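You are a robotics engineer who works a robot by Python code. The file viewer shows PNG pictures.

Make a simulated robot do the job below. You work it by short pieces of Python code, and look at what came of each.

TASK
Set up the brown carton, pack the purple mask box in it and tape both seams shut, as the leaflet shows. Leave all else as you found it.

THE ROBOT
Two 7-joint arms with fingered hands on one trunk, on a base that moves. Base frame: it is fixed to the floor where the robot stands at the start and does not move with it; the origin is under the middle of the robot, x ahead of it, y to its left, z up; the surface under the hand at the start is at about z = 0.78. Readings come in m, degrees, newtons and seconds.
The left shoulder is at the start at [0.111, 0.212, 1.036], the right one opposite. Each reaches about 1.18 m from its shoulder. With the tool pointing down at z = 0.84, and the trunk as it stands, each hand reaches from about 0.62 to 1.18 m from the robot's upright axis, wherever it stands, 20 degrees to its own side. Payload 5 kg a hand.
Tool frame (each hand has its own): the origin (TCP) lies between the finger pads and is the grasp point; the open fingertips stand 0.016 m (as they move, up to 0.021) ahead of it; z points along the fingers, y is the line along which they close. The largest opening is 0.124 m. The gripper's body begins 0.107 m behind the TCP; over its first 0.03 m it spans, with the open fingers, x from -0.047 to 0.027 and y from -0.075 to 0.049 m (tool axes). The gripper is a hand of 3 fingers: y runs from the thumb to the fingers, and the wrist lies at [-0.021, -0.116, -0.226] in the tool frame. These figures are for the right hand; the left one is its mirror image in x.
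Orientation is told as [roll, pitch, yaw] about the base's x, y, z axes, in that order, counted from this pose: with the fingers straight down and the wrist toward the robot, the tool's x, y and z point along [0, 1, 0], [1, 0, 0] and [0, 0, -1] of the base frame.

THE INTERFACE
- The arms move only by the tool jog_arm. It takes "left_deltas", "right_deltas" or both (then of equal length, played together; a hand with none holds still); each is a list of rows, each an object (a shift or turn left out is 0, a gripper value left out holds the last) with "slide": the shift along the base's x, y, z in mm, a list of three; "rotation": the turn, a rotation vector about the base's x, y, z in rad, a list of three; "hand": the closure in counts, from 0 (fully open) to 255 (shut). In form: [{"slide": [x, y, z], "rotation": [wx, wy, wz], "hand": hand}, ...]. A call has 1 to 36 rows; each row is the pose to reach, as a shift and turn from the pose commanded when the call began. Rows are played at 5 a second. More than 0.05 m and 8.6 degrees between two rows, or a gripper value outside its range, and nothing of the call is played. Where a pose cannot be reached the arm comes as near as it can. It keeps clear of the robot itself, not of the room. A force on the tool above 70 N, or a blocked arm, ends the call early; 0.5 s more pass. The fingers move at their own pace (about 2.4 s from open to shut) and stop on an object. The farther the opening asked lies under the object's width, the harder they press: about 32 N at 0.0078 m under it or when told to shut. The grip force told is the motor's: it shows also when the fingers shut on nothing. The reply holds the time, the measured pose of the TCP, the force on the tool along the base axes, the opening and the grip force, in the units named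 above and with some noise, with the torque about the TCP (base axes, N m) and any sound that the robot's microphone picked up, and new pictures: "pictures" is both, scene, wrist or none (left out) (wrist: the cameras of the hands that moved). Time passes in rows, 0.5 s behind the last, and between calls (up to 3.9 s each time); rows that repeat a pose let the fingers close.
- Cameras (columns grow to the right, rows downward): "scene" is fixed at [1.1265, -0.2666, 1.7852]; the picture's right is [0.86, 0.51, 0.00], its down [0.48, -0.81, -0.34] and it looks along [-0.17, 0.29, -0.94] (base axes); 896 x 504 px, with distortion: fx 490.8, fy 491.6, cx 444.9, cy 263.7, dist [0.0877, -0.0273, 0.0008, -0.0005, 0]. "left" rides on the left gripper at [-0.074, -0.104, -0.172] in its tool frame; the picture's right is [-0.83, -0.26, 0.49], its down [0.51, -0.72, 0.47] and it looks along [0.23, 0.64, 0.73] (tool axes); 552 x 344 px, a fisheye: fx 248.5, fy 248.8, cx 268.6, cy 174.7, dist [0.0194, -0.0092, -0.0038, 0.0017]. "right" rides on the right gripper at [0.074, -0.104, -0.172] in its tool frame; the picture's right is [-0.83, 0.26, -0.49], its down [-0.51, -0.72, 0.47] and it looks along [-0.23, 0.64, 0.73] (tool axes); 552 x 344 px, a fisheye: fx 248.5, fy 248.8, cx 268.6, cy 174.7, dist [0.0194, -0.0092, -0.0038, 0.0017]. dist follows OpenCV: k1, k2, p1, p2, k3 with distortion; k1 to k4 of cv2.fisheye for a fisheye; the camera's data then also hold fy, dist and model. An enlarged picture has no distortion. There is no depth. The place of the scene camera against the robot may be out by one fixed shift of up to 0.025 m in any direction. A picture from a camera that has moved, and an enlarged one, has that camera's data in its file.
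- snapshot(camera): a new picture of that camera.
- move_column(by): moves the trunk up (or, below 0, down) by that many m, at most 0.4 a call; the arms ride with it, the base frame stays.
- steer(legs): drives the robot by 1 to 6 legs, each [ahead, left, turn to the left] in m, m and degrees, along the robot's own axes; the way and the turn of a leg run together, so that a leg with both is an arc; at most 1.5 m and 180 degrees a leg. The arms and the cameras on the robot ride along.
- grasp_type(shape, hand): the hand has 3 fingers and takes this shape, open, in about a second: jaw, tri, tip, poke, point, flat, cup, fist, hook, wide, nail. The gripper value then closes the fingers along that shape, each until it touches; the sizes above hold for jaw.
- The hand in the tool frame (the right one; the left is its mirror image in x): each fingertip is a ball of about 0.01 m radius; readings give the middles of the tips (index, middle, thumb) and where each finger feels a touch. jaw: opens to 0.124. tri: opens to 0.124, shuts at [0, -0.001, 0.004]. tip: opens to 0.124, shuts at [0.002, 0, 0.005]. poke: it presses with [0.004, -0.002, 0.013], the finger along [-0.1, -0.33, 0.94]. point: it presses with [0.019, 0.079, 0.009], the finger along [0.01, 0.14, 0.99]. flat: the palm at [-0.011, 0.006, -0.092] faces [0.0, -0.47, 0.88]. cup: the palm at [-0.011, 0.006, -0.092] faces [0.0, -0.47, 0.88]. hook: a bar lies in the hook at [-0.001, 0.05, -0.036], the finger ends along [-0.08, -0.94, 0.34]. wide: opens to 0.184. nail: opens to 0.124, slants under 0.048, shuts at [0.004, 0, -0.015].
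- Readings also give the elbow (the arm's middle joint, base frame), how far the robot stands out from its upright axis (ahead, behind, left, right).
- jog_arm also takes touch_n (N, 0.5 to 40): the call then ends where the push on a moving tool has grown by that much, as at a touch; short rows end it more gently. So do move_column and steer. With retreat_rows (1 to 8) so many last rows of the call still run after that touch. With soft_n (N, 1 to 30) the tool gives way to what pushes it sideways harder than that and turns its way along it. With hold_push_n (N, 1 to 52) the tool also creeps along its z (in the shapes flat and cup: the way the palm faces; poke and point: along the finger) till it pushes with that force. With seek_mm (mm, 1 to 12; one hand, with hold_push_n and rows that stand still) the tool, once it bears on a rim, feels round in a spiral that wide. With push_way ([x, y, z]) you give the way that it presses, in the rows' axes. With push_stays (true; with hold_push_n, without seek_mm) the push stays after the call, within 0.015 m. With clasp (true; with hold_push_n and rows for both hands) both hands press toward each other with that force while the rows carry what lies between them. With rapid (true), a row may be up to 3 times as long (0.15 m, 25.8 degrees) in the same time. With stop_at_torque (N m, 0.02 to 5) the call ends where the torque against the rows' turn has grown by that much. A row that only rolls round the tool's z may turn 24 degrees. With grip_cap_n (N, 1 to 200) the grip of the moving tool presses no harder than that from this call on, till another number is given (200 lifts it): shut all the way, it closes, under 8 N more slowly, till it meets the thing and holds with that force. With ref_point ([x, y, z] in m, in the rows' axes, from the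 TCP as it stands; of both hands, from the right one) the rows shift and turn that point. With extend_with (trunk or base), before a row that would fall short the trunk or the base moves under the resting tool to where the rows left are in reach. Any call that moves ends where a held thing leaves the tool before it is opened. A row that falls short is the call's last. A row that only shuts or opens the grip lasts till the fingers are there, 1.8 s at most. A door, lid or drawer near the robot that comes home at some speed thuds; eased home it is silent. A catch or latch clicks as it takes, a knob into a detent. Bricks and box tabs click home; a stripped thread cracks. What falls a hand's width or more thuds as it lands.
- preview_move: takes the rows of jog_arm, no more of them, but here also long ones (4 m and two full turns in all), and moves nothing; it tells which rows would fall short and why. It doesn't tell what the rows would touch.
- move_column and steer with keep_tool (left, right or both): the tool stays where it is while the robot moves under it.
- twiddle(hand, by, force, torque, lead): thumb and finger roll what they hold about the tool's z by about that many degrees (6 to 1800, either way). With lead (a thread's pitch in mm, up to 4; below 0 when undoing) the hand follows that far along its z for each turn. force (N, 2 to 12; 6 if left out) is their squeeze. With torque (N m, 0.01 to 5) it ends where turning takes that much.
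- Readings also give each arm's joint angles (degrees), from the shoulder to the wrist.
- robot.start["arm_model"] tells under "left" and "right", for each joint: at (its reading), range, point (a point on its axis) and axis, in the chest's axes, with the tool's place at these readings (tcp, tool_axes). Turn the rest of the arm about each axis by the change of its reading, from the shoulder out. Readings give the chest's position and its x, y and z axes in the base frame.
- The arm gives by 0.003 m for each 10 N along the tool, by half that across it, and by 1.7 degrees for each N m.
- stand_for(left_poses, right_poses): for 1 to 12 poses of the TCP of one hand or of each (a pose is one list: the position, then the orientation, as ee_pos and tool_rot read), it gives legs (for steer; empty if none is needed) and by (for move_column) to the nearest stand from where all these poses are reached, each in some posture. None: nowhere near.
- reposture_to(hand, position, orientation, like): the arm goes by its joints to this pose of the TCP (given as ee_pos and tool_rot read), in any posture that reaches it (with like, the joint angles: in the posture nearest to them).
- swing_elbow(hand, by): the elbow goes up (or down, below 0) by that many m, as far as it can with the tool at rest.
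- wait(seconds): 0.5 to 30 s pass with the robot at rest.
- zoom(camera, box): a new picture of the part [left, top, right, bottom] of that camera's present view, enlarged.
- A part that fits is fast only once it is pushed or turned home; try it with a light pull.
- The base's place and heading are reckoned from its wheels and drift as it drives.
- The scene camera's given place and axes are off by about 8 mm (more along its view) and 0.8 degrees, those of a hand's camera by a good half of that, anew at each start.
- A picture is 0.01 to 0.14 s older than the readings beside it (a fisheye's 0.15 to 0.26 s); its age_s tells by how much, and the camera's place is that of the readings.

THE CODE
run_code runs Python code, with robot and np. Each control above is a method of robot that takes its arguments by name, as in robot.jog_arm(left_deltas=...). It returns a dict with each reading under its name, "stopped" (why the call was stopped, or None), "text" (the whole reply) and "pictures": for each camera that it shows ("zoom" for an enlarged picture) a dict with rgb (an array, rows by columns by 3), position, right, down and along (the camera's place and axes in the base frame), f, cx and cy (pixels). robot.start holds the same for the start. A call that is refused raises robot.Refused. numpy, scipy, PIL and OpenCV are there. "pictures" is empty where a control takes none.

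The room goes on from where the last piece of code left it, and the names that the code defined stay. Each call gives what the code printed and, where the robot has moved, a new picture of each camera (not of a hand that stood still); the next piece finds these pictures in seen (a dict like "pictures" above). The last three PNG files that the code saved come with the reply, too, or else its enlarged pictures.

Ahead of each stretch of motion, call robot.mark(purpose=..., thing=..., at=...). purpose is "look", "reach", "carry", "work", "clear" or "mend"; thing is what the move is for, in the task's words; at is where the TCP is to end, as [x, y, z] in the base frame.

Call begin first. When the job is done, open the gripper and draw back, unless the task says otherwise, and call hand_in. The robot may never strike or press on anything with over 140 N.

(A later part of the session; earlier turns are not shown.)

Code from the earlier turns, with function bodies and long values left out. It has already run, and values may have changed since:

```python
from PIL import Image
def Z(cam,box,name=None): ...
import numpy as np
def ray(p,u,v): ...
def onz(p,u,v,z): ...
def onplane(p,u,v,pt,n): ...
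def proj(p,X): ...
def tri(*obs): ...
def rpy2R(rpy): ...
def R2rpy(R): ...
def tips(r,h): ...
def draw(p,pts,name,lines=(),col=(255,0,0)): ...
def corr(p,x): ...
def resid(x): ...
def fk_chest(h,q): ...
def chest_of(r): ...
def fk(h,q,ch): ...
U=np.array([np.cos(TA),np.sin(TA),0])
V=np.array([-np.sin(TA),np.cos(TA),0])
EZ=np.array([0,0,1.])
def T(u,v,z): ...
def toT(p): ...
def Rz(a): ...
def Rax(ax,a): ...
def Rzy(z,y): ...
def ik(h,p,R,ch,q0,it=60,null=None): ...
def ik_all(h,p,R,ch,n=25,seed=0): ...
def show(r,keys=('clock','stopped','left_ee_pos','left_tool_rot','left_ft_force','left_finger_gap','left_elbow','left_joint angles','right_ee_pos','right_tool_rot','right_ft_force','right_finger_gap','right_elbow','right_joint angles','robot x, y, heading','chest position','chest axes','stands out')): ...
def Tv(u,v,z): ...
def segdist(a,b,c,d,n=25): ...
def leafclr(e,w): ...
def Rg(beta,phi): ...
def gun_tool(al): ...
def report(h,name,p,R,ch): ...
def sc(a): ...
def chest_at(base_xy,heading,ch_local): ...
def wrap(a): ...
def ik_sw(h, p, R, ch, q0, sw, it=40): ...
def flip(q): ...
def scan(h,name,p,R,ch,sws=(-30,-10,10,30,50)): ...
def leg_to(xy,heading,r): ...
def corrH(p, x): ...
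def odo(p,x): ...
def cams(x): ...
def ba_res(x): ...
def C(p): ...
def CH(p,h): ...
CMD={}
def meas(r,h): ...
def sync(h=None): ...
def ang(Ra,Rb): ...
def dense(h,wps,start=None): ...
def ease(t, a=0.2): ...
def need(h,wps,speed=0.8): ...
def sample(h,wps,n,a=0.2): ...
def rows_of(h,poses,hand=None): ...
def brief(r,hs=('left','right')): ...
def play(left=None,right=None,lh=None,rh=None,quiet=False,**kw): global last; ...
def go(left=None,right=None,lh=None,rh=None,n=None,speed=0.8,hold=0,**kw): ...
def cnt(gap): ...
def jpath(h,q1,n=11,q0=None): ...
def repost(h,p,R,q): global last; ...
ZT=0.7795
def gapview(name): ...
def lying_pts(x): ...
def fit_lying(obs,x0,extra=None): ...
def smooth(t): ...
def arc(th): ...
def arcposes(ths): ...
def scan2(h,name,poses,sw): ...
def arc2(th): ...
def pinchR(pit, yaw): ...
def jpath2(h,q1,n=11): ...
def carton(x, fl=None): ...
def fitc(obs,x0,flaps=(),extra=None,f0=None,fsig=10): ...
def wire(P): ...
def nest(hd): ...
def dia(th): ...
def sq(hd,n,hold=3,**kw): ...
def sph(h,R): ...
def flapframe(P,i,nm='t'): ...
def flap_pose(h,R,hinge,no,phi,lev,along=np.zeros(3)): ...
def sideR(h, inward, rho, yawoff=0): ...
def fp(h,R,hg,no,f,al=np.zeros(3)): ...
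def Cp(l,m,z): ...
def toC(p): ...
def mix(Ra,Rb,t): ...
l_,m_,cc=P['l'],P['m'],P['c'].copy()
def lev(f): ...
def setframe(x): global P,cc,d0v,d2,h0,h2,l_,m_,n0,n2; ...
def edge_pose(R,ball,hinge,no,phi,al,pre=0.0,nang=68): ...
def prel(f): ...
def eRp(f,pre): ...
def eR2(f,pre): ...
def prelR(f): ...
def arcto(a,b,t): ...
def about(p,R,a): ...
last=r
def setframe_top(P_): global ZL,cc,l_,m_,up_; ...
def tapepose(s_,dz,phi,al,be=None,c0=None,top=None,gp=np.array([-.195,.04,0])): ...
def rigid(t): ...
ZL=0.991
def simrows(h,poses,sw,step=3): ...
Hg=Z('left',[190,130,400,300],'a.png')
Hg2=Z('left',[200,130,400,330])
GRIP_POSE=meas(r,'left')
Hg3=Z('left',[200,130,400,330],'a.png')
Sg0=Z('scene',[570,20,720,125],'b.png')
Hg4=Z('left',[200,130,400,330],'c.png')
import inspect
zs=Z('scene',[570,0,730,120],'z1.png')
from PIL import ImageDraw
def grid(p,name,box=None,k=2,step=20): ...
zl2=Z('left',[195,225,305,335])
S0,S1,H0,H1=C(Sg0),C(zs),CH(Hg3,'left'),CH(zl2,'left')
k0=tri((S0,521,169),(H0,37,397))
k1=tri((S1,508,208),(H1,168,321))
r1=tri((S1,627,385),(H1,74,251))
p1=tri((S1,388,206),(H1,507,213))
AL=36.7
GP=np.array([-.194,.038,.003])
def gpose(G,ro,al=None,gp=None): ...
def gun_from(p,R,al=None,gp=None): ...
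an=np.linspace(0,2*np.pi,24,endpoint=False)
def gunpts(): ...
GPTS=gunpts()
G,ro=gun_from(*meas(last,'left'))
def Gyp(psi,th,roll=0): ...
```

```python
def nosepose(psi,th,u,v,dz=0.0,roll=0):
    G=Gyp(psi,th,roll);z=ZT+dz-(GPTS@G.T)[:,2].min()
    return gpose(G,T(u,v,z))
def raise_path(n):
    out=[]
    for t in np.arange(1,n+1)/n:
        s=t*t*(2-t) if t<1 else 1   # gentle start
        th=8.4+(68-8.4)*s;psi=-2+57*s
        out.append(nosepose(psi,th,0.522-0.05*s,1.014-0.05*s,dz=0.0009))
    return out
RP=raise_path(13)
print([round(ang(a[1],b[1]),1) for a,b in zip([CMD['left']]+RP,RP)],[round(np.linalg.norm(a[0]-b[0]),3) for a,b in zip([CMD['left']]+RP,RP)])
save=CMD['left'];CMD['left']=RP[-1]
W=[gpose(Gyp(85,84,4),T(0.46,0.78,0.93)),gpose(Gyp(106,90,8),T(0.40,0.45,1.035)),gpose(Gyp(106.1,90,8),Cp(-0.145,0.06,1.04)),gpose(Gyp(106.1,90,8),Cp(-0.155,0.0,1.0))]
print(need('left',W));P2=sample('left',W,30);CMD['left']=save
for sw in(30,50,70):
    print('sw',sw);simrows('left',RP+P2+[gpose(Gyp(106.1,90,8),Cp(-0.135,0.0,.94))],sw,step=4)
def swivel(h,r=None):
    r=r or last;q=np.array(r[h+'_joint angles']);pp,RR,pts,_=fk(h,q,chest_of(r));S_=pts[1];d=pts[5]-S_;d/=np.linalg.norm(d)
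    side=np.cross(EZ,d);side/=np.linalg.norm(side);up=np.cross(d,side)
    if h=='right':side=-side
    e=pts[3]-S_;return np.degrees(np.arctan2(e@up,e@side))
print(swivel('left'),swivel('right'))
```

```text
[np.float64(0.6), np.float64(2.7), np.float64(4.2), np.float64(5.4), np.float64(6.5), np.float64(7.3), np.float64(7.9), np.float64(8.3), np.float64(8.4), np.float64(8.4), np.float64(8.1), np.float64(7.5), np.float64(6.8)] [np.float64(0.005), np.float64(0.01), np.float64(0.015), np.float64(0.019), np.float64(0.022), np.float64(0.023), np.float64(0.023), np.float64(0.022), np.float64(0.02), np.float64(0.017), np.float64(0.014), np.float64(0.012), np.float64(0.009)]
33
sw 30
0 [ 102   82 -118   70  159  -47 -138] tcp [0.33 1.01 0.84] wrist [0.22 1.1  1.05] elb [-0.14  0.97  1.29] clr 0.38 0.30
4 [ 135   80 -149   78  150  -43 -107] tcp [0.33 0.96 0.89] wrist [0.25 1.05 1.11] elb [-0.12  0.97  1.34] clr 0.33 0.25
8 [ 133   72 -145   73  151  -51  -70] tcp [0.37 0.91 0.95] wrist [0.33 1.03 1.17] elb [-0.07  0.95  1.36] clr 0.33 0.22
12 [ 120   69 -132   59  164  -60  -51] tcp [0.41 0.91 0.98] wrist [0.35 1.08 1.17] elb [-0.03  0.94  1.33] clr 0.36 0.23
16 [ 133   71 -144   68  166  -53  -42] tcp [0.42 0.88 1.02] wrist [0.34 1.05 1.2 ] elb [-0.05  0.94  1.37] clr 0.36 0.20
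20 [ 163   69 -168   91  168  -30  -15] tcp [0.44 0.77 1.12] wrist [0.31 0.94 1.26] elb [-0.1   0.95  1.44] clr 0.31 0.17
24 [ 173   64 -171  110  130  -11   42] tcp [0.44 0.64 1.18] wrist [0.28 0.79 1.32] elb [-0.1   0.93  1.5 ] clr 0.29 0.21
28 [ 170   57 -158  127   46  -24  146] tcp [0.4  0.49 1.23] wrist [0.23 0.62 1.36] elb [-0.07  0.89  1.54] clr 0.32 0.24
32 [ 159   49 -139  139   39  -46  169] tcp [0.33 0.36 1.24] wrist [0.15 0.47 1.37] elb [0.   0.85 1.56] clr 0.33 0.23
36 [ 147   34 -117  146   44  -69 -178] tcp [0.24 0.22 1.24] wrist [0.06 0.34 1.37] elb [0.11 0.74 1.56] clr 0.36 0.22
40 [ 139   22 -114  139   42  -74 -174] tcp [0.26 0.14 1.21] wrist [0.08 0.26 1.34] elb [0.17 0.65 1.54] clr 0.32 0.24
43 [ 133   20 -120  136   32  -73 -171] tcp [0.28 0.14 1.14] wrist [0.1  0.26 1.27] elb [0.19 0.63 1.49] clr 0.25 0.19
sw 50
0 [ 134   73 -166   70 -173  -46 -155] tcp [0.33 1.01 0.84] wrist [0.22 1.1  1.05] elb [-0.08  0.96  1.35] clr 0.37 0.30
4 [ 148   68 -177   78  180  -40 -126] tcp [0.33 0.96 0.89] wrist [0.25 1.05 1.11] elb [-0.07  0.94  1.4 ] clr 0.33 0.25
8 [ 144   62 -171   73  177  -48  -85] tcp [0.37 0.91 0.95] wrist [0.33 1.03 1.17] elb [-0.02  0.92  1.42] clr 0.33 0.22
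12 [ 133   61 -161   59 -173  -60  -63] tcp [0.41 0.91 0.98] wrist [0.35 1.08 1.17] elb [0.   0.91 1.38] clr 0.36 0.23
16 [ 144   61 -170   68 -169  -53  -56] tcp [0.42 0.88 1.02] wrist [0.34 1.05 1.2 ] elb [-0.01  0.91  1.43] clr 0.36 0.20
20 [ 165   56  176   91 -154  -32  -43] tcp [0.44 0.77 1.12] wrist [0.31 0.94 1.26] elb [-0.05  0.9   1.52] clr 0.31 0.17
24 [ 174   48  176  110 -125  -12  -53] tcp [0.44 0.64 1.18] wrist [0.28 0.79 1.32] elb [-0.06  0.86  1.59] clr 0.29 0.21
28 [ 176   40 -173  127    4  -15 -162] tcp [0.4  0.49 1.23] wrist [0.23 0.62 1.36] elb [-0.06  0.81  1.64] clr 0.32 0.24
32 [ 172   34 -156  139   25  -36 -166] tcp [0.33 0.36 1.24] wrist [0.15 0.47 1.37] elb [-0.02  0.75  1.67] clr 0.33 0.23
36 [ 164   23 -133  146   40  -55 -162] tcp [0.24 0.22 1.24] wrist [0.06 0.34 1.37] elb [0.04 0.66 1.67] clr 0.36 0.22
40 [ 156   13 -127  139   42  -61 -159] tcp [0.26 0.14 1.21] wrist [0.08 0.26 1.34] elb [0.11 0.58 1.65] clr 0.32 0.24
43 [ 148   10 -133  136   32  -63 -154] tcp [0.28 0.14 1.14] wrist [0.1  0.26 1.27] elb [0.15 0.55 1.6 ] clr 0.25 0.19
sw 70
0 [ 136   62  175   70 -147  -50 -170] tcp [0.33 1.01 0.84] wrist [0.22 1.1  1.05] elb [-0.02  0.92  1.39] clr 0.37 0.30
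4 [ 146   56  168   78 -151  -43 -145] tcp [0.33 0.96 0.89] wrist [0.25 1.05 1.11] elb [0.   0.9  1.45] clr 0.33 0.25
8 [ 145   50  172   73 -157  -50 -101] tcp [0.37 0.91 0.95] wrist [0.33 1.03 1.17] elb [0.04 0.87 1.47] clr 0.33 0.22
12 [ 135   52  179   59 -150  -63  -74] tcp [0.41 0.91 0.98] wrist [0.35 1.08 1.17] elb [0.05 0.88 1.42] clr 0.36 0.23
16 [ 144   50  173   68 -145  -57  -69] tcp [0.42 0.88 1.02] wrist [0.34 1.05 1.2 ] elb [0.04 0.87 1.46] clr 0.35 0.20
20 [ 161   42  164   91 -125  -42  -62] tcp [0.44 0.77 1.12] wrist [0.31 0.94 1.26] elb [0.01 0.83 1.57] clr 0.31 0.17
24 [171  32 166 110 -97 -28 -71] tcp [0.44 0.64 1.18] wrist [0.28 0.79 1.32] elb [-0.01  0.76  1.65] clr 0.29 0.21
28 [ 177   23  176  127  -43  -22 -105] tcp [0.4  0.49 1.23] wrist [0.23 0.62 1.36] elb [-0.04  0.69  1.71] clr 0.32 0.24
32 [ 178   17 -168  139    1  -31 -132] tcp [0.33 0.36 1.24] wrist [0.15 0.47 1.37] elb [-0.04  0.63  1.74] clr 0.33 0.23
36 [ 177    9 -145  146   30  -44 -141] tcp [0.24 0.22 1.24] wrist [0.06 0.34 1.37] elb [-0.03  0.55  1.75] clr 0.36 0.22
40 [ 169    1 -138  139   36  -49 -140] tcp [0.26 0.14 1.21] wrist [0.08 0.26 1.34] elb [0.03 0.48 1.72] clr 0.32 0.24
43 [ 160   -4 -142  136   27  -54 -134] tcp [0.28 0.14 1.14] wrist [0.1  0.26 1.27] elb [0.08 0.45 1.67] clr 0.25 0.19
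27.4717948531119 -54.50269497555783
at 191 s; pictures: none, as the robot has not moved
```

```python
def tp(l,z,phi,m=-0.001,al=None,be=None):
    be=np.degrees(np.arctan2(l_@V,l_@U)) if be is None else be
    return gpose(Rg(be,phi),Cp(l,m,z),al)
def keyposes(al=None):
    return [('near',tp(-0.135,.94,278,al=al)),('corner',tp(-0.125,1.0,282,al=al)),('mid',tp(0,1.002,300,al=al)),('farc',tp(0.125,1.0,325,al=al)),('far',tp(0.135,.94,326,al=al)),('cut',tp(0.137,.94,288,al=al))]
def scanall(h,kp,ch,sws,q0):
    for sw in sws:
        q=np.array(q0,float);print(' sw',sw)
        for nm,(p,R) in kp:
            o=ik_sw(h,p,R,ch,q,sw,it=100)
            if o is None:print('   ',nm,'none');continue
            q=o[0];qq=q if q[5]<0 else flip(q)
            print('    %-7s'%nm,np.round(qq).astype(int),'flip',np.round(flip(qq)[4:]).astype(int),'elb',np.round(toT(o[1]),2),'wr',np.round(toT(o[2]),2),'clr %.2f'%leafclr(o[1],o[2]))
chn=chest_of(last)
scanall('left',keyposes(),chn,(-15,0,15,30),[133,20,-120,136,32,-73,-171])
print('back 0.1')
scanall('left',keyposes(),(chn[0]-0.1*U,chn[1]),(-15,0,15,30),[133,20,-120,136,32,-73,-171])
```

```text
sw -15
    near    [ 90  27 -81 136  23 -94 151] flip [-157   94  -29] elb [0.19 0.69 1.18] wr [0.1  0.26 1.27] clr 0.17
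    corner  [ 95  29 -74 134  35 -92 149] flip [-145   92  -31] elb [0.19 0.7  1.22] wr [0.13 0.28 1.34] clr 0.20
    mid     [ 96  41 -70 112  60 -67 133] flip [-120   67  -47] elb [0.15 0.78 1.24] wr [0.33 0.4  1.35] clr 0.24
    farc    [ 98  35 -72  70  99 -64 100] flip [-81  64 -80] elb [0.18 0.74 1.25] wr [0.56 0.53 1.3 ] clr 0.22
    far     [ 94  33 -72  65  99 -62  96] flip [-81  62 -84] elb [0.18 0.73 1.22] wr [0.57 0.54 1.24] clr 0.18
    cut     [ 91  41 -70 104  49 -59 123] flip [-131   59  -57] elb [0.14 0.79 1.21] wr [0.38 0.43 1.28] clr 0.20
 sw 0
    near    [105  28 -94 136  27 -88 164] flip [-153   88  -16] elb [0.21 0.69 1.29] wr [0.1  0.26 1.27] clr 0.24
    corner  [110  31 -88 134  39 -83 161] flip [-141   83  -19] elb [0.2  0.72 1.33] wr [0.13 0.28 1.34] clr 0.30
    mid     [111  43 -89 112  64 -56 140] flip [-116   56  -40] elb [0.14 0.8  1.33] wr [0.33 0.4  1.35] clr 0.30
    farc    [108  36 -90  70 112 -55  98] flip [-68  55 -82] elb [0.18 0.75 1.31] wr [0.56 0.53 1.31] clr 0.27
    far     [103  35 -90  65 113 -53  93] flip [-67  53 -87] elb [0.18 0.74 1.28] wr [0.57 0.54 1.24] clr 0.22
    cut     [106  43 -90 104  52 -50 132] flip [-128   50  -48] elb [0.14 0.8  1.3 ] wr [0.38 0.43 1.28] clr 0.25
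 sw 15
    near    [ 120   25 -108  136   31  -81  176] flip [-149   81   -4] elb [0.21 0.67 1.39] wr [0.1  0.26 1.27] clr 0.25
    corner  [ 126   30 -103  134   42  -74  172] flip [-138   74   -8] elb [0.18 0.71 1.43] wr [0.13 0.28 1.34] clr 0.30
    mid     [ 127   41 -109  112   68  -44  147] flip [-112   44  -33] elb [0.14 0.79 1.43] wr [0.33 0.4  1.35] clr 0.32
    farc    [ 118   35 -108   70  128  -48   92] flip [-52  48 -88] elb [0.18 0.74 1.37] wr [0.56 0.53 1.3 ] clr 0.31
    far     [ 113   33 -108   65  129  -46   87] flip [-51  46 -93] elb [0.19 0.73 1.33] wr [0.57 0.54 1.24] clr 0.26
    cut     [ 121   41 -110  104   53  -40  143] flip [-127   40  -37] elb [0.15 0.79 1.39] wr [0.38 0.43 1.28] clr 0.28
 sw 30
    near    [ 133   20 -120  136   32  -73 -171] flip [-148   73    9] elb [0.19 0.63 1.49] wr [0.1  0.26 1.27] clr 0.25
    corner  [ 140   25 -117  134   42  -65 -177] flip [-138   65    3] elb [0.16 0.67 1.53] wr [0.13 0.28 1.34] clr 0.30
    mid     [ 141   35 -127  112   70  -32  154] flip [-110   32  -26] elb [0.12 0.75 1.51] wr [0.33 0.4  1.35] clr 0.32
    farc    [ 127   31 -126   70  146  -42   83] flip [-34  42 -97] elb [0.18 0.72 1.43] wr [0.56 0.53 1.3 ] clr 0.34
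    far     [ 121   30 -125   65  148  -41   78] flip [ -32   41 -102] elb [0.19 0.71 1.39] wr [0.57 0.54 1.24] clr 0.29
    cut     [ 134   35 -128  104   51  -30  156] flip [-129   30  -24] elb [0.15 0.75 1.47] wr [0.38 0.43 1.28] clr 0.29
back 0.1
 sw -15
    near    [ 91  29 -78 124  25 -82 144] flip [-155   82  -36] elb [0.09 0.7  1.19] wr [0.1  0.26 1.27] clr 0.23
    corner  [ 96  30 -73 121  36 -81 142] flip [-144   81  -38] elb [0.09 0.71 1.23] wr [0.13 0.28 1.34] clr 0.26
    mid     [ 98  35 -71  95  64 -62 122] flip [-116   62  -58] elb [0.07 0.74 1.25] wr [0.33 0.4  1.35] clr 0.26
    farc    [103  19 -74  36 106 -68  82] flip [-74  68 -98] elb [0.13 0.62 1.28] wr [0.56 0.53 1.3 ] clr 0.25
    far     [101  15 -74  26 109 -67  74] flip [ -71   67 -106] elb [0.13 0.59 1.26] wr [0.57 0.54 1.24] clr 0.21
    cut     [ 94  34 -72  86  55 -53 112] flip [-125   53  -68] elb [0.07 0.74 1.23] wr [0.38 0.43 1.28] clr 0.21
 sw 0
    near    [105  30 -93 124  29 -76 156] flip [-151   76  -24] elb [0.1  0.7  1.29] wr [0.1  0.26 1.27] clr 0.25
    corner  [110  32 -89 121  41 -73 152] flip [-139   73  -28] elb [0.09 0.72 1.33] wr [0.13 0.28 1.34] clr 0.30
    mid     [111  37 -90  95  71 -52 128] flip [-109   52  -52] elb [0.07 0.76 1.33] wr [0.33 0.4  1.35] clr 0.30
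    farc    [108  20 -90  36 121 -63  80] flip [ -59   63 -100] elb [0.13 0.63 1.31] wr [0.56 0.53 1.3 ] clr 0.27
    far     [104  15 -90  26 124 -64  72] flip [ -56   64 -108] elb [0.14 0.59 1.28] wr [0.57 0.54 1.24] clr 0.22
    cut     [106  36 -90  86  61 -44 120] flip [-119   44  -60] elb [0.08 0.75 1.3 ] wr [0.38 0.43 1.28] clr 0.25
 sw 15
    near    [ 120   27 -108  124   32  -69  168] flip [-148   69  -12] elb [0.1  0.69 1.39] wr [0.1  0.26 1.27] clr 0.25
    corner  [ 125   30 -105  121   43  -64  163] flip [-137   64  -17] elb [0.08 0.71 1.43] wr [0.13 0.28 1.34] clr 0.30
    mid     [ 124   35 -108   95   78  -41  132] flip [-102   41  -48] elb [0.07 0.75 1.42] wr [0.33 0.4  1.35] clr 0.32
    farc    [ 113   19 -106   36  137  -59   76] flip [ -43   59 -104] elb [0.13 0.62 1.34] wr [0.56 0.53 1.3 ] clr 0.28
    far     [ 107   15 -105   26  140  -61   70] flip [ -40   61 -110] elb [0.14 0.59 1.3 ] wr [0.57 0.54 1.24] clr 0.24
    cut     [ 118   34 -108   86   65  -35  127] flip [-115   35  -53] elb [0.08 0.74 1.37] wr [0.38 0.43 1.28] clr 0.27
 sw 30
    near    [ 132   22 -121  124   33  -62 -179] flip [-147   62    1] elb [0.09 0.65 1.48] wr [0.1  0.26 1.27] clr 0.25
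    corner  [ 138   26 -119  121   44  -55  175] flip [-136   55   -5] elb [0.06 0.68 1.52] wr [0.13 0.28 1.34] clr 0.30
    mid     [ 136   31 -125   95   85  -29  135] flip [-95  29 -45] elb [0.06 0.72 1.49] wr [0.33 0.4  1.35] clr 0.32
    farc    [ 117   18 -122   36  154  -57   71] flip [ -26   57 -109] elb [0.13 0.61 1.37] wr [0.56 0.53 1.3 ] clr 0.30
    far     [ 110   14 -121   26  156  -59   66] flip [ -24   59 -114] elb [0.14 0.58 1.31] wr [0.57 0.54 1.24] clr 0.25
    cut     [ 128   30 -125   86   69  -25  136] flip [-111   25  -44] elb [0.08 0.71 1.44] wr [0.38 0.43 1.28] clr 0.28
at 191 s; pictures: none, as the robot has not moved
```

```python
G0=Rz(-2.0);ro0=np.array([1.2478,0.6627,0.8085])
for px in[(313,235),(538,372),(594,414),(384,173),(572,303)]:
    print(px,G0.T@(onz(S0,*px,0.783)-ro0))
print('blade',G0.T@(onz(S0,664,307,0.833)-ro0),G0.T@(onz(S0,638,340,0.833)-ro0),G0.T@(onz(S0,637,316,0.833)-ro0))
for sw in(0,10):
    print('sw',sw);simrows('left',RP+P2+[gpose(Gyp(106.1,90,8),Cp(-0.135,0.0,.94))],sw,step=3)
pv=robot.preview_move(left_deltas=rows_of('left',RP+P2[:23]));print(pv['text'])
```

```text
(313, 235) [-0.1786  0.0191 -0.0255]
(538, 372) [-0.0449  0.0036 -0.0255]
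(594, 414) [-0.0107 -0.0046 -0.0255]
(384, 173) [-0.1644  0.0751 -0.0255]
(572, 303) [-0.0475  0.052  -0.0255]
blade [-0.0105  0.0251  0.0245] [-0.0135  0.0003  0.0245] [-0.0195  0.0131  0.0245]
sw 0
0 [  23   74  -16   70  124  -58 -121] tcp [0.33 1.01 0.84] wrist [0.22 1.1  1.05] elb [-0.18  0.96  1.18] clr 0.37 0.30
3 [ 25  76 -17  77 118 -57 -99] tcp [0.33 0.97 0.87] wrist [0.24 1.06 1.09] elb [-0.18  0.96  1.2 ] clr 0.35 0.26
6 [ 50  78 -39  78 115 -61 -70] tcp [0.35 0.93 0.92] wrist [0.29 1.03 1.15] elb [-0.14  0.96  1.23] clr 0.32 0.23
9 [ 74  75 -62  69 122 -66 -49] tcp [0.39 0.91 0.96] wrist [0.34 1.04 1.17] elb [-0.09  0.95  1.24] clr 0.33 0.22
12 [ 78  71 -66  59 132 -68 -37] tcp [0.41 0.91 0.98] wrist [0.35 1.08 1.17] elb [-0.06  0.94  1.24] clr 0.35 0.23
15 [ 79  74 -66  64 132 -65 -30] tcp [0.42 0.89 1.01] wrist [0.35 1.06 1.18] elb [-0.08  0.95  1.25] clr 0.35 0.21
18 [ 81  79 -66  79 130 -53  -7] tcp [0.43 0.83 1.07] wrist [0.33 1.   1.23] elb [-0.11  0.96  1.27] clr 0.33 0.18
21 [ 90  83 -74  96 116 -39  28] tcp [0.44 0.74 1.13] wrist [0.3  0.9  1.28] elb [-0.13  0.97  1.3 ] clr 0.29 0.18
24 [111  82 -92 110  92 -35  66] tcp [0.44 0.64 1.18] wrist [0.28 0.79 1.32] elb [-0.12  0.97  1.32] clr 0.29 0.21
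27 [119  77 -96 123  65 -42 106] tcp [0.41 0.53 1.22] wrist [0.24 0.66 1.36] elb [-0.09  0.96  1.34] clr 0.31 0.24
30 [117  68 -92 133  50 -56 132] tcp [0.38 0.42 1.23] wrist [0.2  0.54 1.37] elb [-0.02  0.93  1.35] clr 0.33 0.24
33 [115  56 -88 143  44 -72 148] tcp [0.3  0.32 1.24] wrist [0.12 0.44 1.37] elb [0.06 0.88 1.35] clr 0.34 0.22
36 [113  39 -85 146  43 -89 160] tcp [0.24 0.22 1.24] wrist [0.06 0.34 1.37] elb [0.16 0.77 1.35] clr 0.34 0.22
39 [111  29 -87 140  38 -93 163] tcp [0.25 0.16 1.22] wrist [0.07 0.27 1.35] elb [0.2  0.7  1.34] clr 0.30 0.24
42 [110  26 -89 137  35 -92 164] tcp [0.26 0.13 1.2 ] wrist [0.08 0.25 1.33] elb [0.21 0.67 1.33] clr 0.29 0.24
43 [105  28 -94 136  27 -88 164] tcp [0.28 0.14 1.14] wrist [0.1  0.26 1.27] elb [0.21 0.69 1.29] clr 0.24 0.19
sw 10
0 [  33   79  -33   70  135  -54 -125] tcp [0.33 1.01 0.84] wrist [0.22 1.1  1.05] elb [-0.17  0.97  1.22] clr 0.37 0.30
3 [  40   82  -40   77  128  -52 -104] tcp [0.33 0.97 0.87] wrist [0.24 1.06 1.09] elb [-0.17  0.97  1.24] clr 0.35 0.26
6 [ 78  81 -76  78 125 -55 -74] tcp [0.35 0.93 0.92] wrist [0.29 1.03 1.15] elb [-0.13  0.97  1.27] clr 0.32 0.23
9 [ 95  76 -91  69 132 -61 -53] tcp [0.39 0.91 0.96] wrist [0.34 1.04 1.17] elb [-0.08  0.96  1.28] clr 0.33 0.22
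12 [ 93  73 -89  59 142 -65 -41] tcp [0.41 0.91 0.98] wrist [0.35 1.08 1.17] elb [-0.06  0.95  1.27] clr 0.36 0.23
15 [ 97  75 -92  64 143 -61 -34] tcp [0.42 0.89 1.01] wrist [0.35 1.06 1.18] elb [-0.07  0.95  1.28] clr 0.35 0.21
18 [ 113   79 -106   79  141  -49  -13] tcp [0.43 0.83 1.07] wrist [0.33 1.   1.23] elb [-0.11  0.96  1.32] clr 0.34 0.18
21 [ 140   81 -131   96  129  -33   21] tcp [0.44 0.74 1.13] wrist [0.3  0.9  1.28] elb [-0.13  0.97  1.35] clr 0.29 0.18
24 [ 152   78 -139  110   99  -26   64] tcp [0.44 0.64 1.18] wrist [0.28 0.79 1.32] elb [-0.12  0.96  1.38] clr 0.29 0.21
27 [ 149   73 -131  123   65  -33  112] tcp [0.41 0.53 1.22] wrist [0.24 0.66 1.36] elb [-0.09  0.95  1.41] clr 0.31 0.24
30 [ 138   66 -116  133   49  -49  140] tcp [0.38 0.42 1.23] wrist [0.2  0.54 1.37] elb [-0.02  0.92  1.42] clr 0.33 0.24
33 [ 131   55 -105  143   44  -65  156] tcp [0.3  0.32 1.24] wrist [0.12 0.44 1.37] elb [0.05 0.87 1.42] clr 0.34 0.22
36 [125  39 -96 146  44 -82 167] tcp [0.24 0.22 1.24] wrist [0.06 0.34 1.37] elb [0.15 0.77 1.42] clr 0.36 0.22
39 [121  29 -96 140  41 -86 171] tcp [0.25 0.16 1.22] wrist [0.07 0.27 1.35] elb [0.2  0.69 1.41] clr 0.33 0.24
42 [120  25 -98 137  38 -86 171] tcp [0.26 0.13 1.2 ] wrist [0.08 0.25 1.33] elb [0.21 0.67 1.4 ] clr 0.31 0.24
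43 [ 115   27 -103  136   30  -83  172] tcp [0.28 0.14 1.14] wrist [0.1  0.26 1.27] elb [0.21 0.68 1.36] clr 0.25 0.19
left hand would fall short: row 35, 36 (row 35: joint 4 at its end (1 is at the shoulder); short by 0.019 m and 0.0 degrees; the last pose is in reach with the trunk moved by 0.05 m; with extend_with the robot looks for a place from which the rows are in reach)
left fingertips at the last pose, as now bent (base frame): [[0.819, -0.011, 1.24], [0.812, 0.002, 1.22], [0.782, -0.016, 1.239]]
at 191 s; pictures: scene
```

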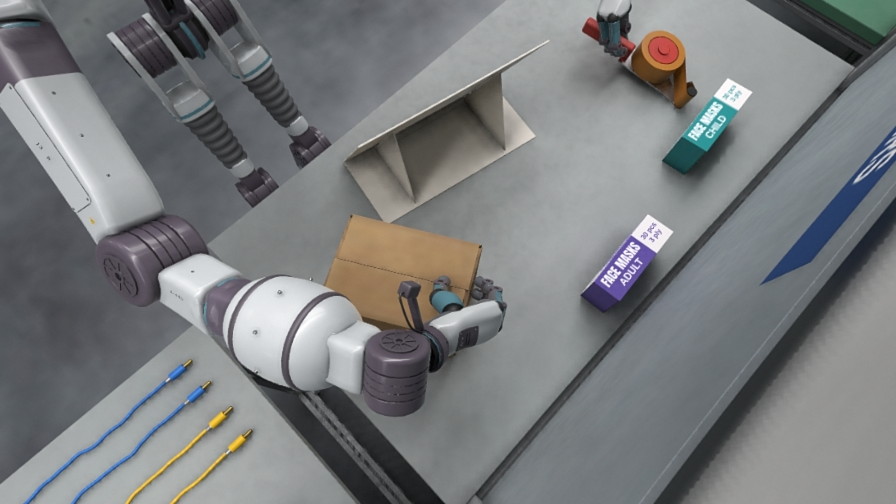

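```python
robot.mark(purpose='work',thing='brown carton (keep the flaps down, elbow clear)',at=[float(x) for x in CMD['right'][0]])
last=robot.swing_elbow(hand='right',by=0.13);brief(last,['right'])
save=CMD['left'];CMD['left']=RP[-1]
W=[gpose(Gyp(85,84,4),T(0.46,0.78,0.93)),gpose(Gyp(103,90,8),T(0.42,0.48,1.03)),gpose(Gyp(106.1,90,8),Cp(-0.085,0.03,1.04))]
s,fp_,fr_=dense('left',W);n2=23
tt=np.arange(1,n2+1)/n2;e=np.where(tt<0.7,tt,tt-(tt-0.7)**2/0.6);e=e/e[-1]
P2=[(np.array(fp_(t)),fr_(min(t,s[-1])).as_matrix()) for t in e*s[-1]];CMD['left']=save
allp=RP+P2
print(max(ang(a[1],b[1]) for a,b in zip(allp,allp[1:])),max(np.linalg.norm(a[0]-b[0]) for a,b in zip(allp,allp[1:])))
pv=robot.preview_move(left_deltas=rows_of('left',allp));print(pv['text'])
```

```text
t 193.0 stopped None
  right T [0.5014 0.2718 0.9963] rot [43.2, 12.2, 26.5] err mm [-0.2  0.3  2.8] 0.4deg F [0.8 0.4 8.3] M [-0.18  0.26  0.  ] gap 0.0388 grip 0.2 elb [ 0.17 -0.13  1.2 ] q [ 90  30 -76  67 115 -64   3]
  * left_touch [[-0.0094, 0.0123, 0.0051], [0.0151, 0.0122, 0.0053], [-0.0003, -0.0099, 0.0033]]
  * right_touch [None, None, [-0.007, -0.0335, 0.0144]]
8.44395274607503 0.04367583112088526
every row is in reach
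left fingertips at the last pose, as now bent (base frame): [[0.856, -0.082, 1.24], [0.849, -0.069, 1.221], [0.819, -0.086, 1.24]]
at 193 s; pictures: scene
```

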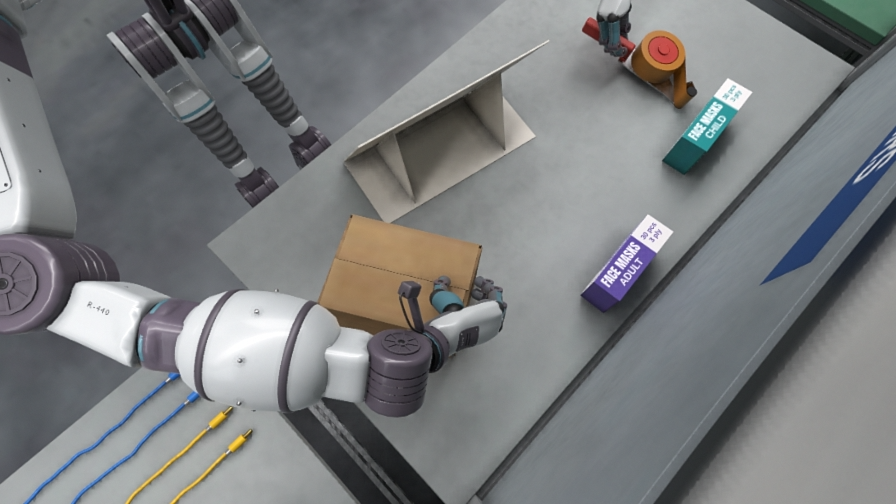

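```python
robot.mark(purpose='carry',thing='tape gun',at=[float(x) for x in allp[-1][0]])
r=play(left=allp)
zs=Z('scene',[260,130,520,380],'z1.png')
zl=Z('left',[170,150,364,344],'z2.png')
```

```text
t 200.5 stopped None
  left T [0.3079 0.1942 1.2374] rot [-52.8, 7.7, 16.2] err mm [-1.2 -1.1 -0. ] 0.6deg F [ 0.1  0.3 -4. ] M [ 0.06 -0.07 -0.05] gap 0.0166 grip 32.1 elb [0.17 0.75 1.37] q [117  36 -90 136  42 -82 158]
  * left_touch [[-0.0081, 0.0109, 0.0036], [0.0163, 0.0126, 0.0046], [-0.0012, -0.0106, 0.0031]]
  * right_touch [None, None, [-0.0076, -0.0326, 0.0139]]
  * left joints allow a turn about the tool's z of [360.0, -40.0]
at 201 s; pictures: scene, left, z1.png, z2.png
```

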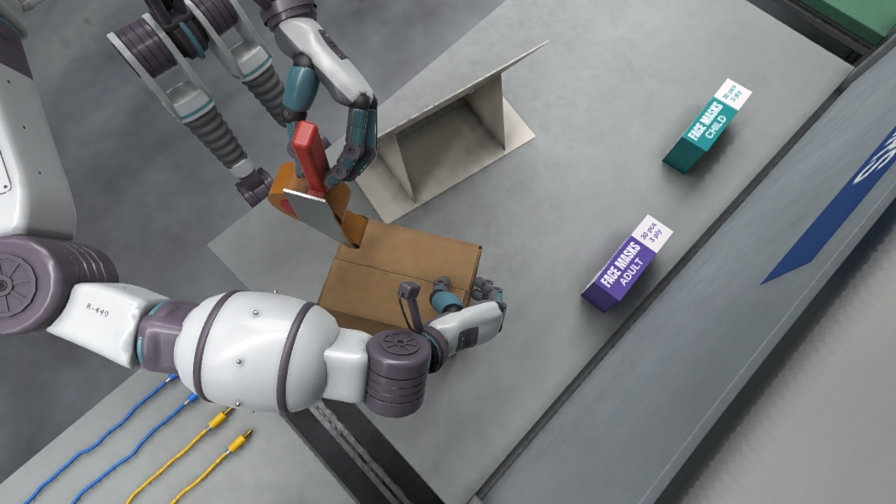

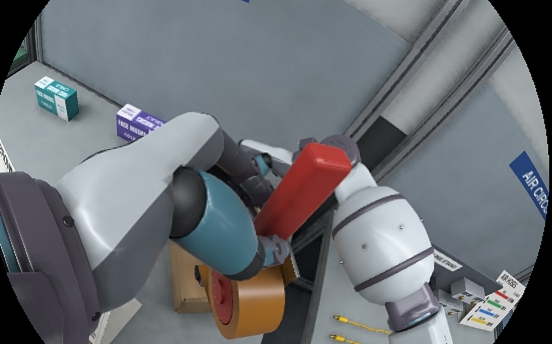

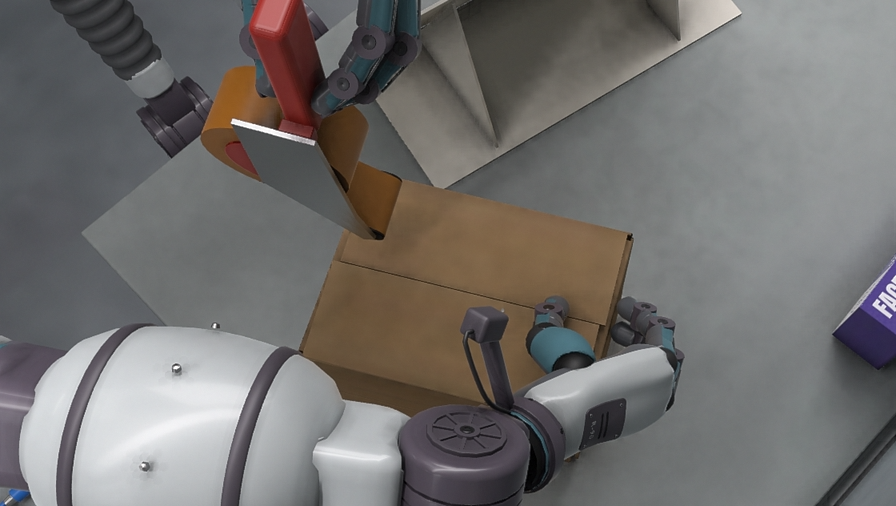

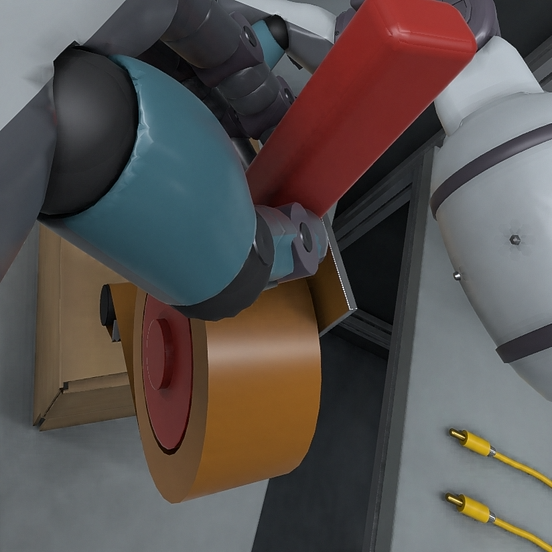

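```python
def gunlines(G,ro):
    L=[]
    def circ(c,r,z):
        P=[ro+G@np.array([c[0]+r*np.cos(a),c[1]+r*np.sin(a),z]) for a in np.linspace(0,2*np.pi,17)];return list(zip(P,P[1:]))
    L+=circ((0,0),.012,.025)+circ((0,0),.012,-.026)+circ((-.103,.062),.054,.024)+circ((-.103,.062),.054,-.024)+circ((-.103,.062),.013,.029)
    P=[ro+G@np.array([x,y,-.028]) for x,y in[(-.1786,.019),(-.045,.0036),(-.0107,-.0046),(-.0105,.025),(-.0475,.052),(-.1725,.08),(-.1786,.019)]];L+=list(zip(P,P[1:]))
    L+=[(ro+G@np.array([-.0105,.0251,.024]),ro+G@np.array([-.0105,.0251,-.024]))]
    for y in(.027,.049):
        for z in(-.016,.015):L+=[(ro+G@np.array([-.293,y,z]),ro+G@np.array([-.165,y,z]))]
    return L
def toplines(z=None):
    z=z or ZL;P=[Cp(-.123,-.0875,z),Cp(.123,-.0875,z),Cp(.123,.0875,z),Cp(-.123,.0875,z)]
    return list(zip(P,P[1:]+P[:1]))+[(Cp(-.123,-.001,z),Cp(.123,-.001,z))]
G,ro=gun_from(*meas(last,'left'));print(toC(ro))
zs=Z('scene',[260,140,400,280]);draw(C(zs),[],'z1.png',gunlines(G,ro)+toplines())
zl=Z('left',[160,215,310,344]);draw(CH(zl,'left'),[],'z2.png',gunlines(G,ro)+toplines())
sr=robot.snapshot(camera='right');Image.fromarray(sr['pictures']['right']['rgb']).resize((1104,688),Image.LANCZOS).save('r.png')
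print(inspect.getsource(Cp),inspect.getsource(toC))
```

```text
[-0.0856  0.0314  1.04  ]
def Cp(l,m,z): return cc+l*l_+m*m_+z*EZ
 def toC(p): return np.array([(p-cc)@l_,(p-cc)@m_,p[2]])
at 201 s; pictures: z1.png, z2.png, r.png
```

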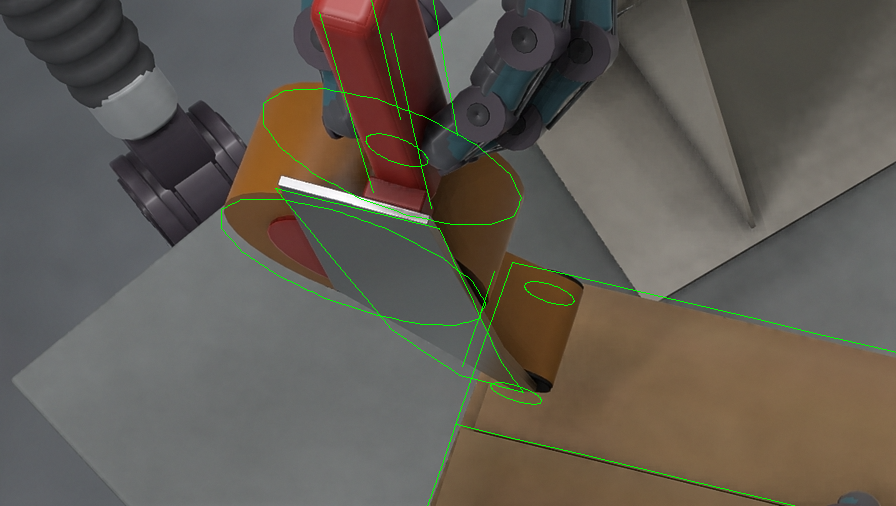

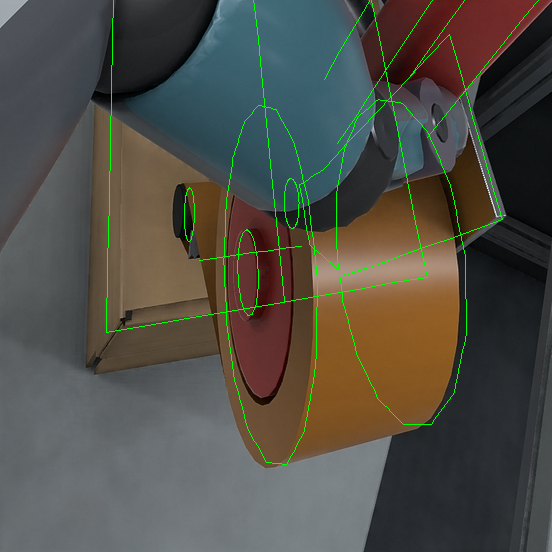

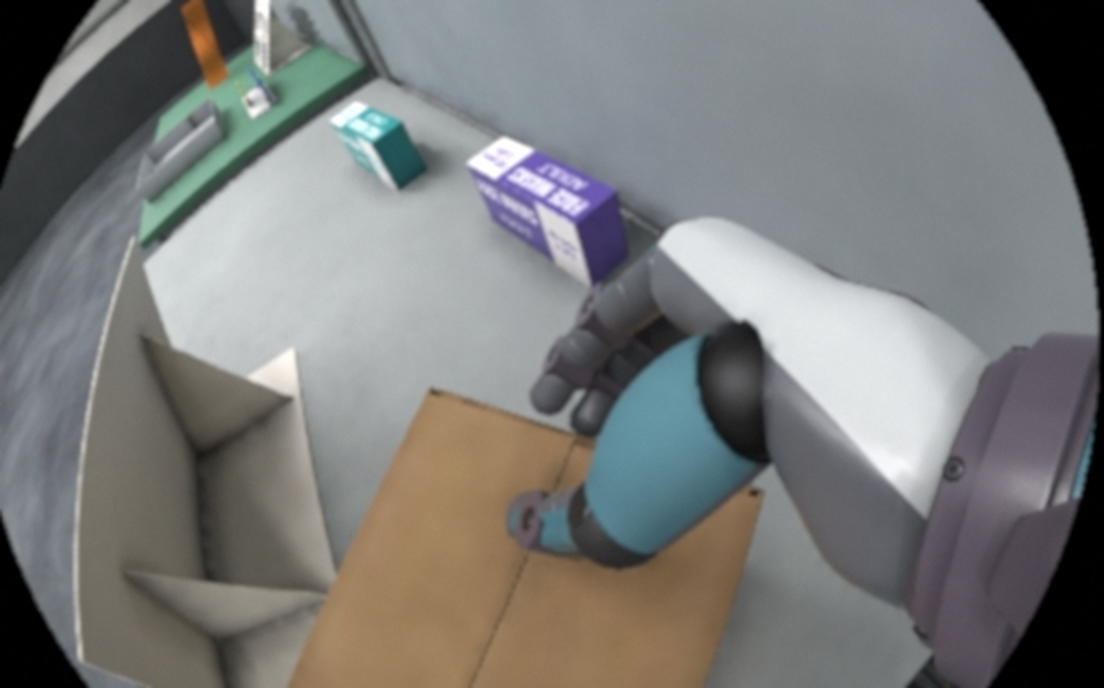

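```python
AL=35.0;GP=np.array([-.194,.040,.003])
G,ro=gun_from(*meas(last,'left'));print(toC(ro))
print([toC(t) for t in tips(last,'right')])
p,R=meas(last,'right');print(toC(p),np.array([l_,m_,EZ])@R)
q=np.array(last['right_joint angles']);_,_,pts,_=fk('right',q,chest_of(last));print([toC(x) for x in pts[3:]])
print('cam',toC(p+R@[.074,-.104,-.172]))
def segpt(a,b,P):
    t=np.clip((P-a)@(b-a)/((b-a)@(b-a)),0,1);return np.linalg.norm(P-a-t[:,None]*(b-a),axis=1).min()
for k,(l,z,ph) in enumerate([(-.15,1.02,277),(-.15,.93,277),(-.125,1.0,282),(-.06,1.002,290),(0,1.002,295)]):
    G=Rg(30.4,ph);P=Cp(l,-.001,z)+GPTS@G.T
    print(l,z,ph,'forearm %.3f hand %.3f cam %.3f'%(segpt(pts[3],pts[5],P),segpt(pts[5],p,P),np.linalg.norm(P-(p+R@[.074,-.104,-.172]),axis=1).min()),'left tcp',toC(tp(l,z,ph)[0]))
```

```text
[-0.0836  0.0372  1.0398]
[array([0.1356, 0.0156, 0.9924]), array([ 0.1352, -0.0025,  0.9766]), array([ 0.0782, -0.0021,  1.0003])]
[0.1089 0.001  0.9966] [[ 0.0094  0.9617 -0.274 ]
 [ 0.7429  0.1767  0.6457]
 [ 0.6693 -0.2096 -0.7128]]
[array([-0.3823, -0.1828,  1.1934]), array([-0.239 , -0.2058,  1.1785]), array([ 0.06  , -0.1817,  1.168 ]), array([ 0.0798, -0.1476,  1.1298])]
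cam [ 0.0567 -0.0735  1.1905]
-0.15 1.02 277 forearm 0.153 hand 0.235 cam 0.210 left tcp [-0.1661  0.002   1.2174]
-0.15 0.93 277 forearm 0.168 hand 0.238 cam 0.208 left tcp [-0.1661  0.002   1.1274]
-0.125 1.0 282 forearm 0.152 hand 0.205 cam 0.170 left tcp [-0.1238  0.002   1.1981]
-0.06 1.002 290 forearm 0.152 hand 0.132 cam 0.088 left tcp [-0.0312  0.002   1.198 ]
0 1.002 295 forearm 0.152 hand 0.076 cam 0.047 left tcp [0.0457 0.002  1.1947]
at 201 s; pictures: none, as the robot has not moved
```

```python
robot.mark(purpose='reach',thing='bottom seam, near end wall (tape gun)',at=[float(x) for x in tp(-.135,.932,277)[0]])
r=go(left=[tp(-0.135,1.025,277,m=0.008),tp(-0.155,0.985,277),tp(-0.147,0.932,277)],hold=1)
F0=np.array(r['left_ft_force'])
robot.mark(purpose='work',thing='tape on bottom seam',at=[float(x) for x in tp(-.135,.932,277)[0]])
r=play(left=[tp(l,0.932,277) for l in np.arange(-0.1445,-0.124,0.0025)],touch_n=2.5)
def gs(r=None):
    r=r or last;G,ro=gun_from(*meas(r,'left'));Cm=np.array([l_,m_,EZ])
    f=lambda h:np.array(r.get(h+'_mean force',r[h+'_ft_force']))
    print('roller',toC(ro),'phi %.1f'%(np.degrees(np.arctan2(G[2,0],-(G[:,0]@l_)))%360),'FL',np.round(Cm@f('left')+[0,0,4.0],1),'ML',np.round(Cm@np.array(r['left_ft_torque']),2),'FR',np.round(Cm@f('right'),1),'gap',r['left_finger_gap'],r.get('sound'))
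gs()
zs=Z('scene',[240,140,520,360],'z1.png')
zl=Z('left',[160,215,310,344],'z2.png')
```

```text
t 202.3 stopped None
  left T [0.2652 0.1346 1.1293] rot [-54.9, 7.0, 16.0] err mm [-1.5  0.2 -0.1] 0.1deg F [-0.1  0.4 -3.9] M [ 0.03 -0.05  0.01] gap 0.0166 grip 32.2 elb [0.2  0.68 1.19] q [ 92  26 -86 137  19 -94 155]
  * left_touch [[-0.0083, 0.0112, 0.004], [0.0166, 0.012, 0.0043], [-0.0003, -0.0114, 0.0035]]
  * right_touch [None, None, [-0.0065, -0.0335, 0.0134]]
  * left joints allow a turn about the tool's z of [240.0, -40.0]
t 204.7 stopped None
  left T [0.2849 0.1443 1.1285] rot [-54.8, 7.2, 15.9] err mm [-1.2 -1.5 -0.9] 0.4deg F [-0.3 -0.4 -4.1] M [0.03 0.03 0.01] gap 0.0169 grip 32.1 elb [0.19 0.7  1.19] q [ 92  29 -84 136  20 -91 154]
  * left_touch [[-0.0081, 0.0111, 0.0034], [0.0156, 0.011, 0.004], [-0.0002, -0.0113, 0.0035]]
  * right_touch [None, None, [-0.0077, -0.0338, 0.0133]]
  * left joints allow a turn about the tool's z of [120.0, -40.0]
roller [-0.1269 -0.001   0.931 ] phi 277.2 FL [-0.5 -0.2 -0.1] ML [0.04 0.01 0.01] FR [ 0.  -0.3  7.1] gap 0.0169 None
at 205 s; pictures: scene, left, z1.png, z2.png
```

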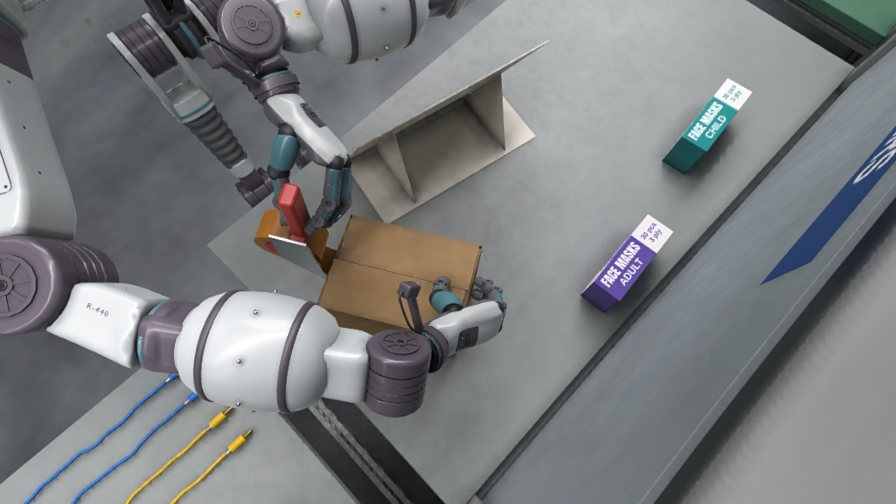

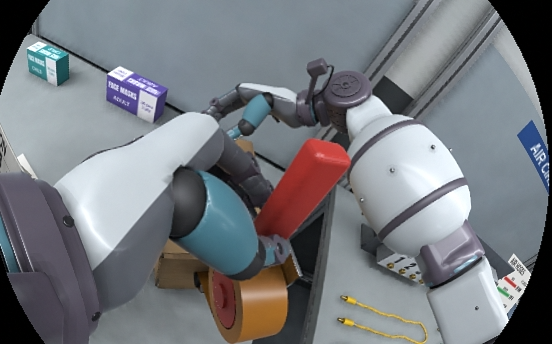

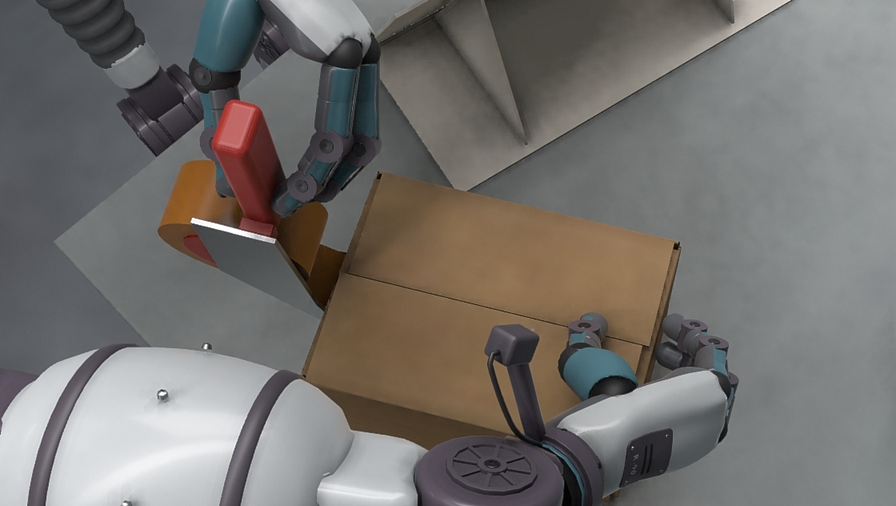

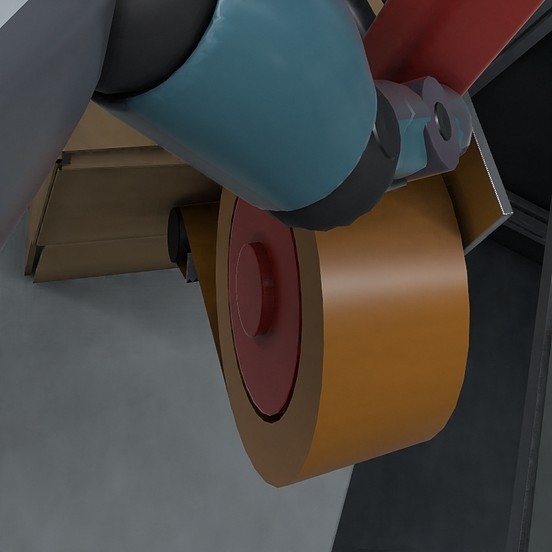

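```python
print(last['text'][:200])
p0,R0=CMD['left']
r=play(left=[(p0,Rax(m_,-a)@R0) for a in (1,2,3,4,4,4)]);gs()
zl=Z('left',[160,215,310,344],'z2.png')
zs=Z('scene',[240,140,520,360],'z1.png')
```

```text
clock: 204.7
left_ee_pos: [0.7997, -0.1222, 1.1285]
left_tool_rot: [-54.8, 7.2, 15.9]
left_ft_force: [-0.4, -0.3, -4.1]
left_ft_torque: [0.04, 0.02, 0.01]
left_finger_gap: 0.0169
left_gripper_force: 3
t 205.9 stopped None
  left T [0.2847 0.1458 1.1301] rot [-54.7, 2.8, 16.3] err mm [-1.3  0.   0.7] 0.4deg F [-0.3 -0.9 -4.4] M [-0.    0.09  0.  ] gap 0.0169 grip 31.8 elb [0.19 0.69 1.2 ] q [ 93  28 -87 136  16 -93 153]
  * left_mean force [-0.87, -0.3, -4.08]
  * left_touch [[-0.0088, 0.0116, 0.0048], [0.0144, 0.0095, 0.0035], [-0.0022, -0.0107, 0.003]]
  * right_mean force [-0.07, -0.23, 7.7]
  * right_touch [None, None, [-0.0068, -0.0323, 0.013]]
  * left joints allow a turn about the tool's z of [120.0, -40.0]
roller [-0.1112  0.0008  0.9344] phi 272.8 FL [-0.9 -0.  -0.1] ML [0.04 0.08 0.  ] FR [-0.1 -0.2  7.7] gap 0.0169 None
at 206 s; pictures: scene, left, z2.png, z1.png
```

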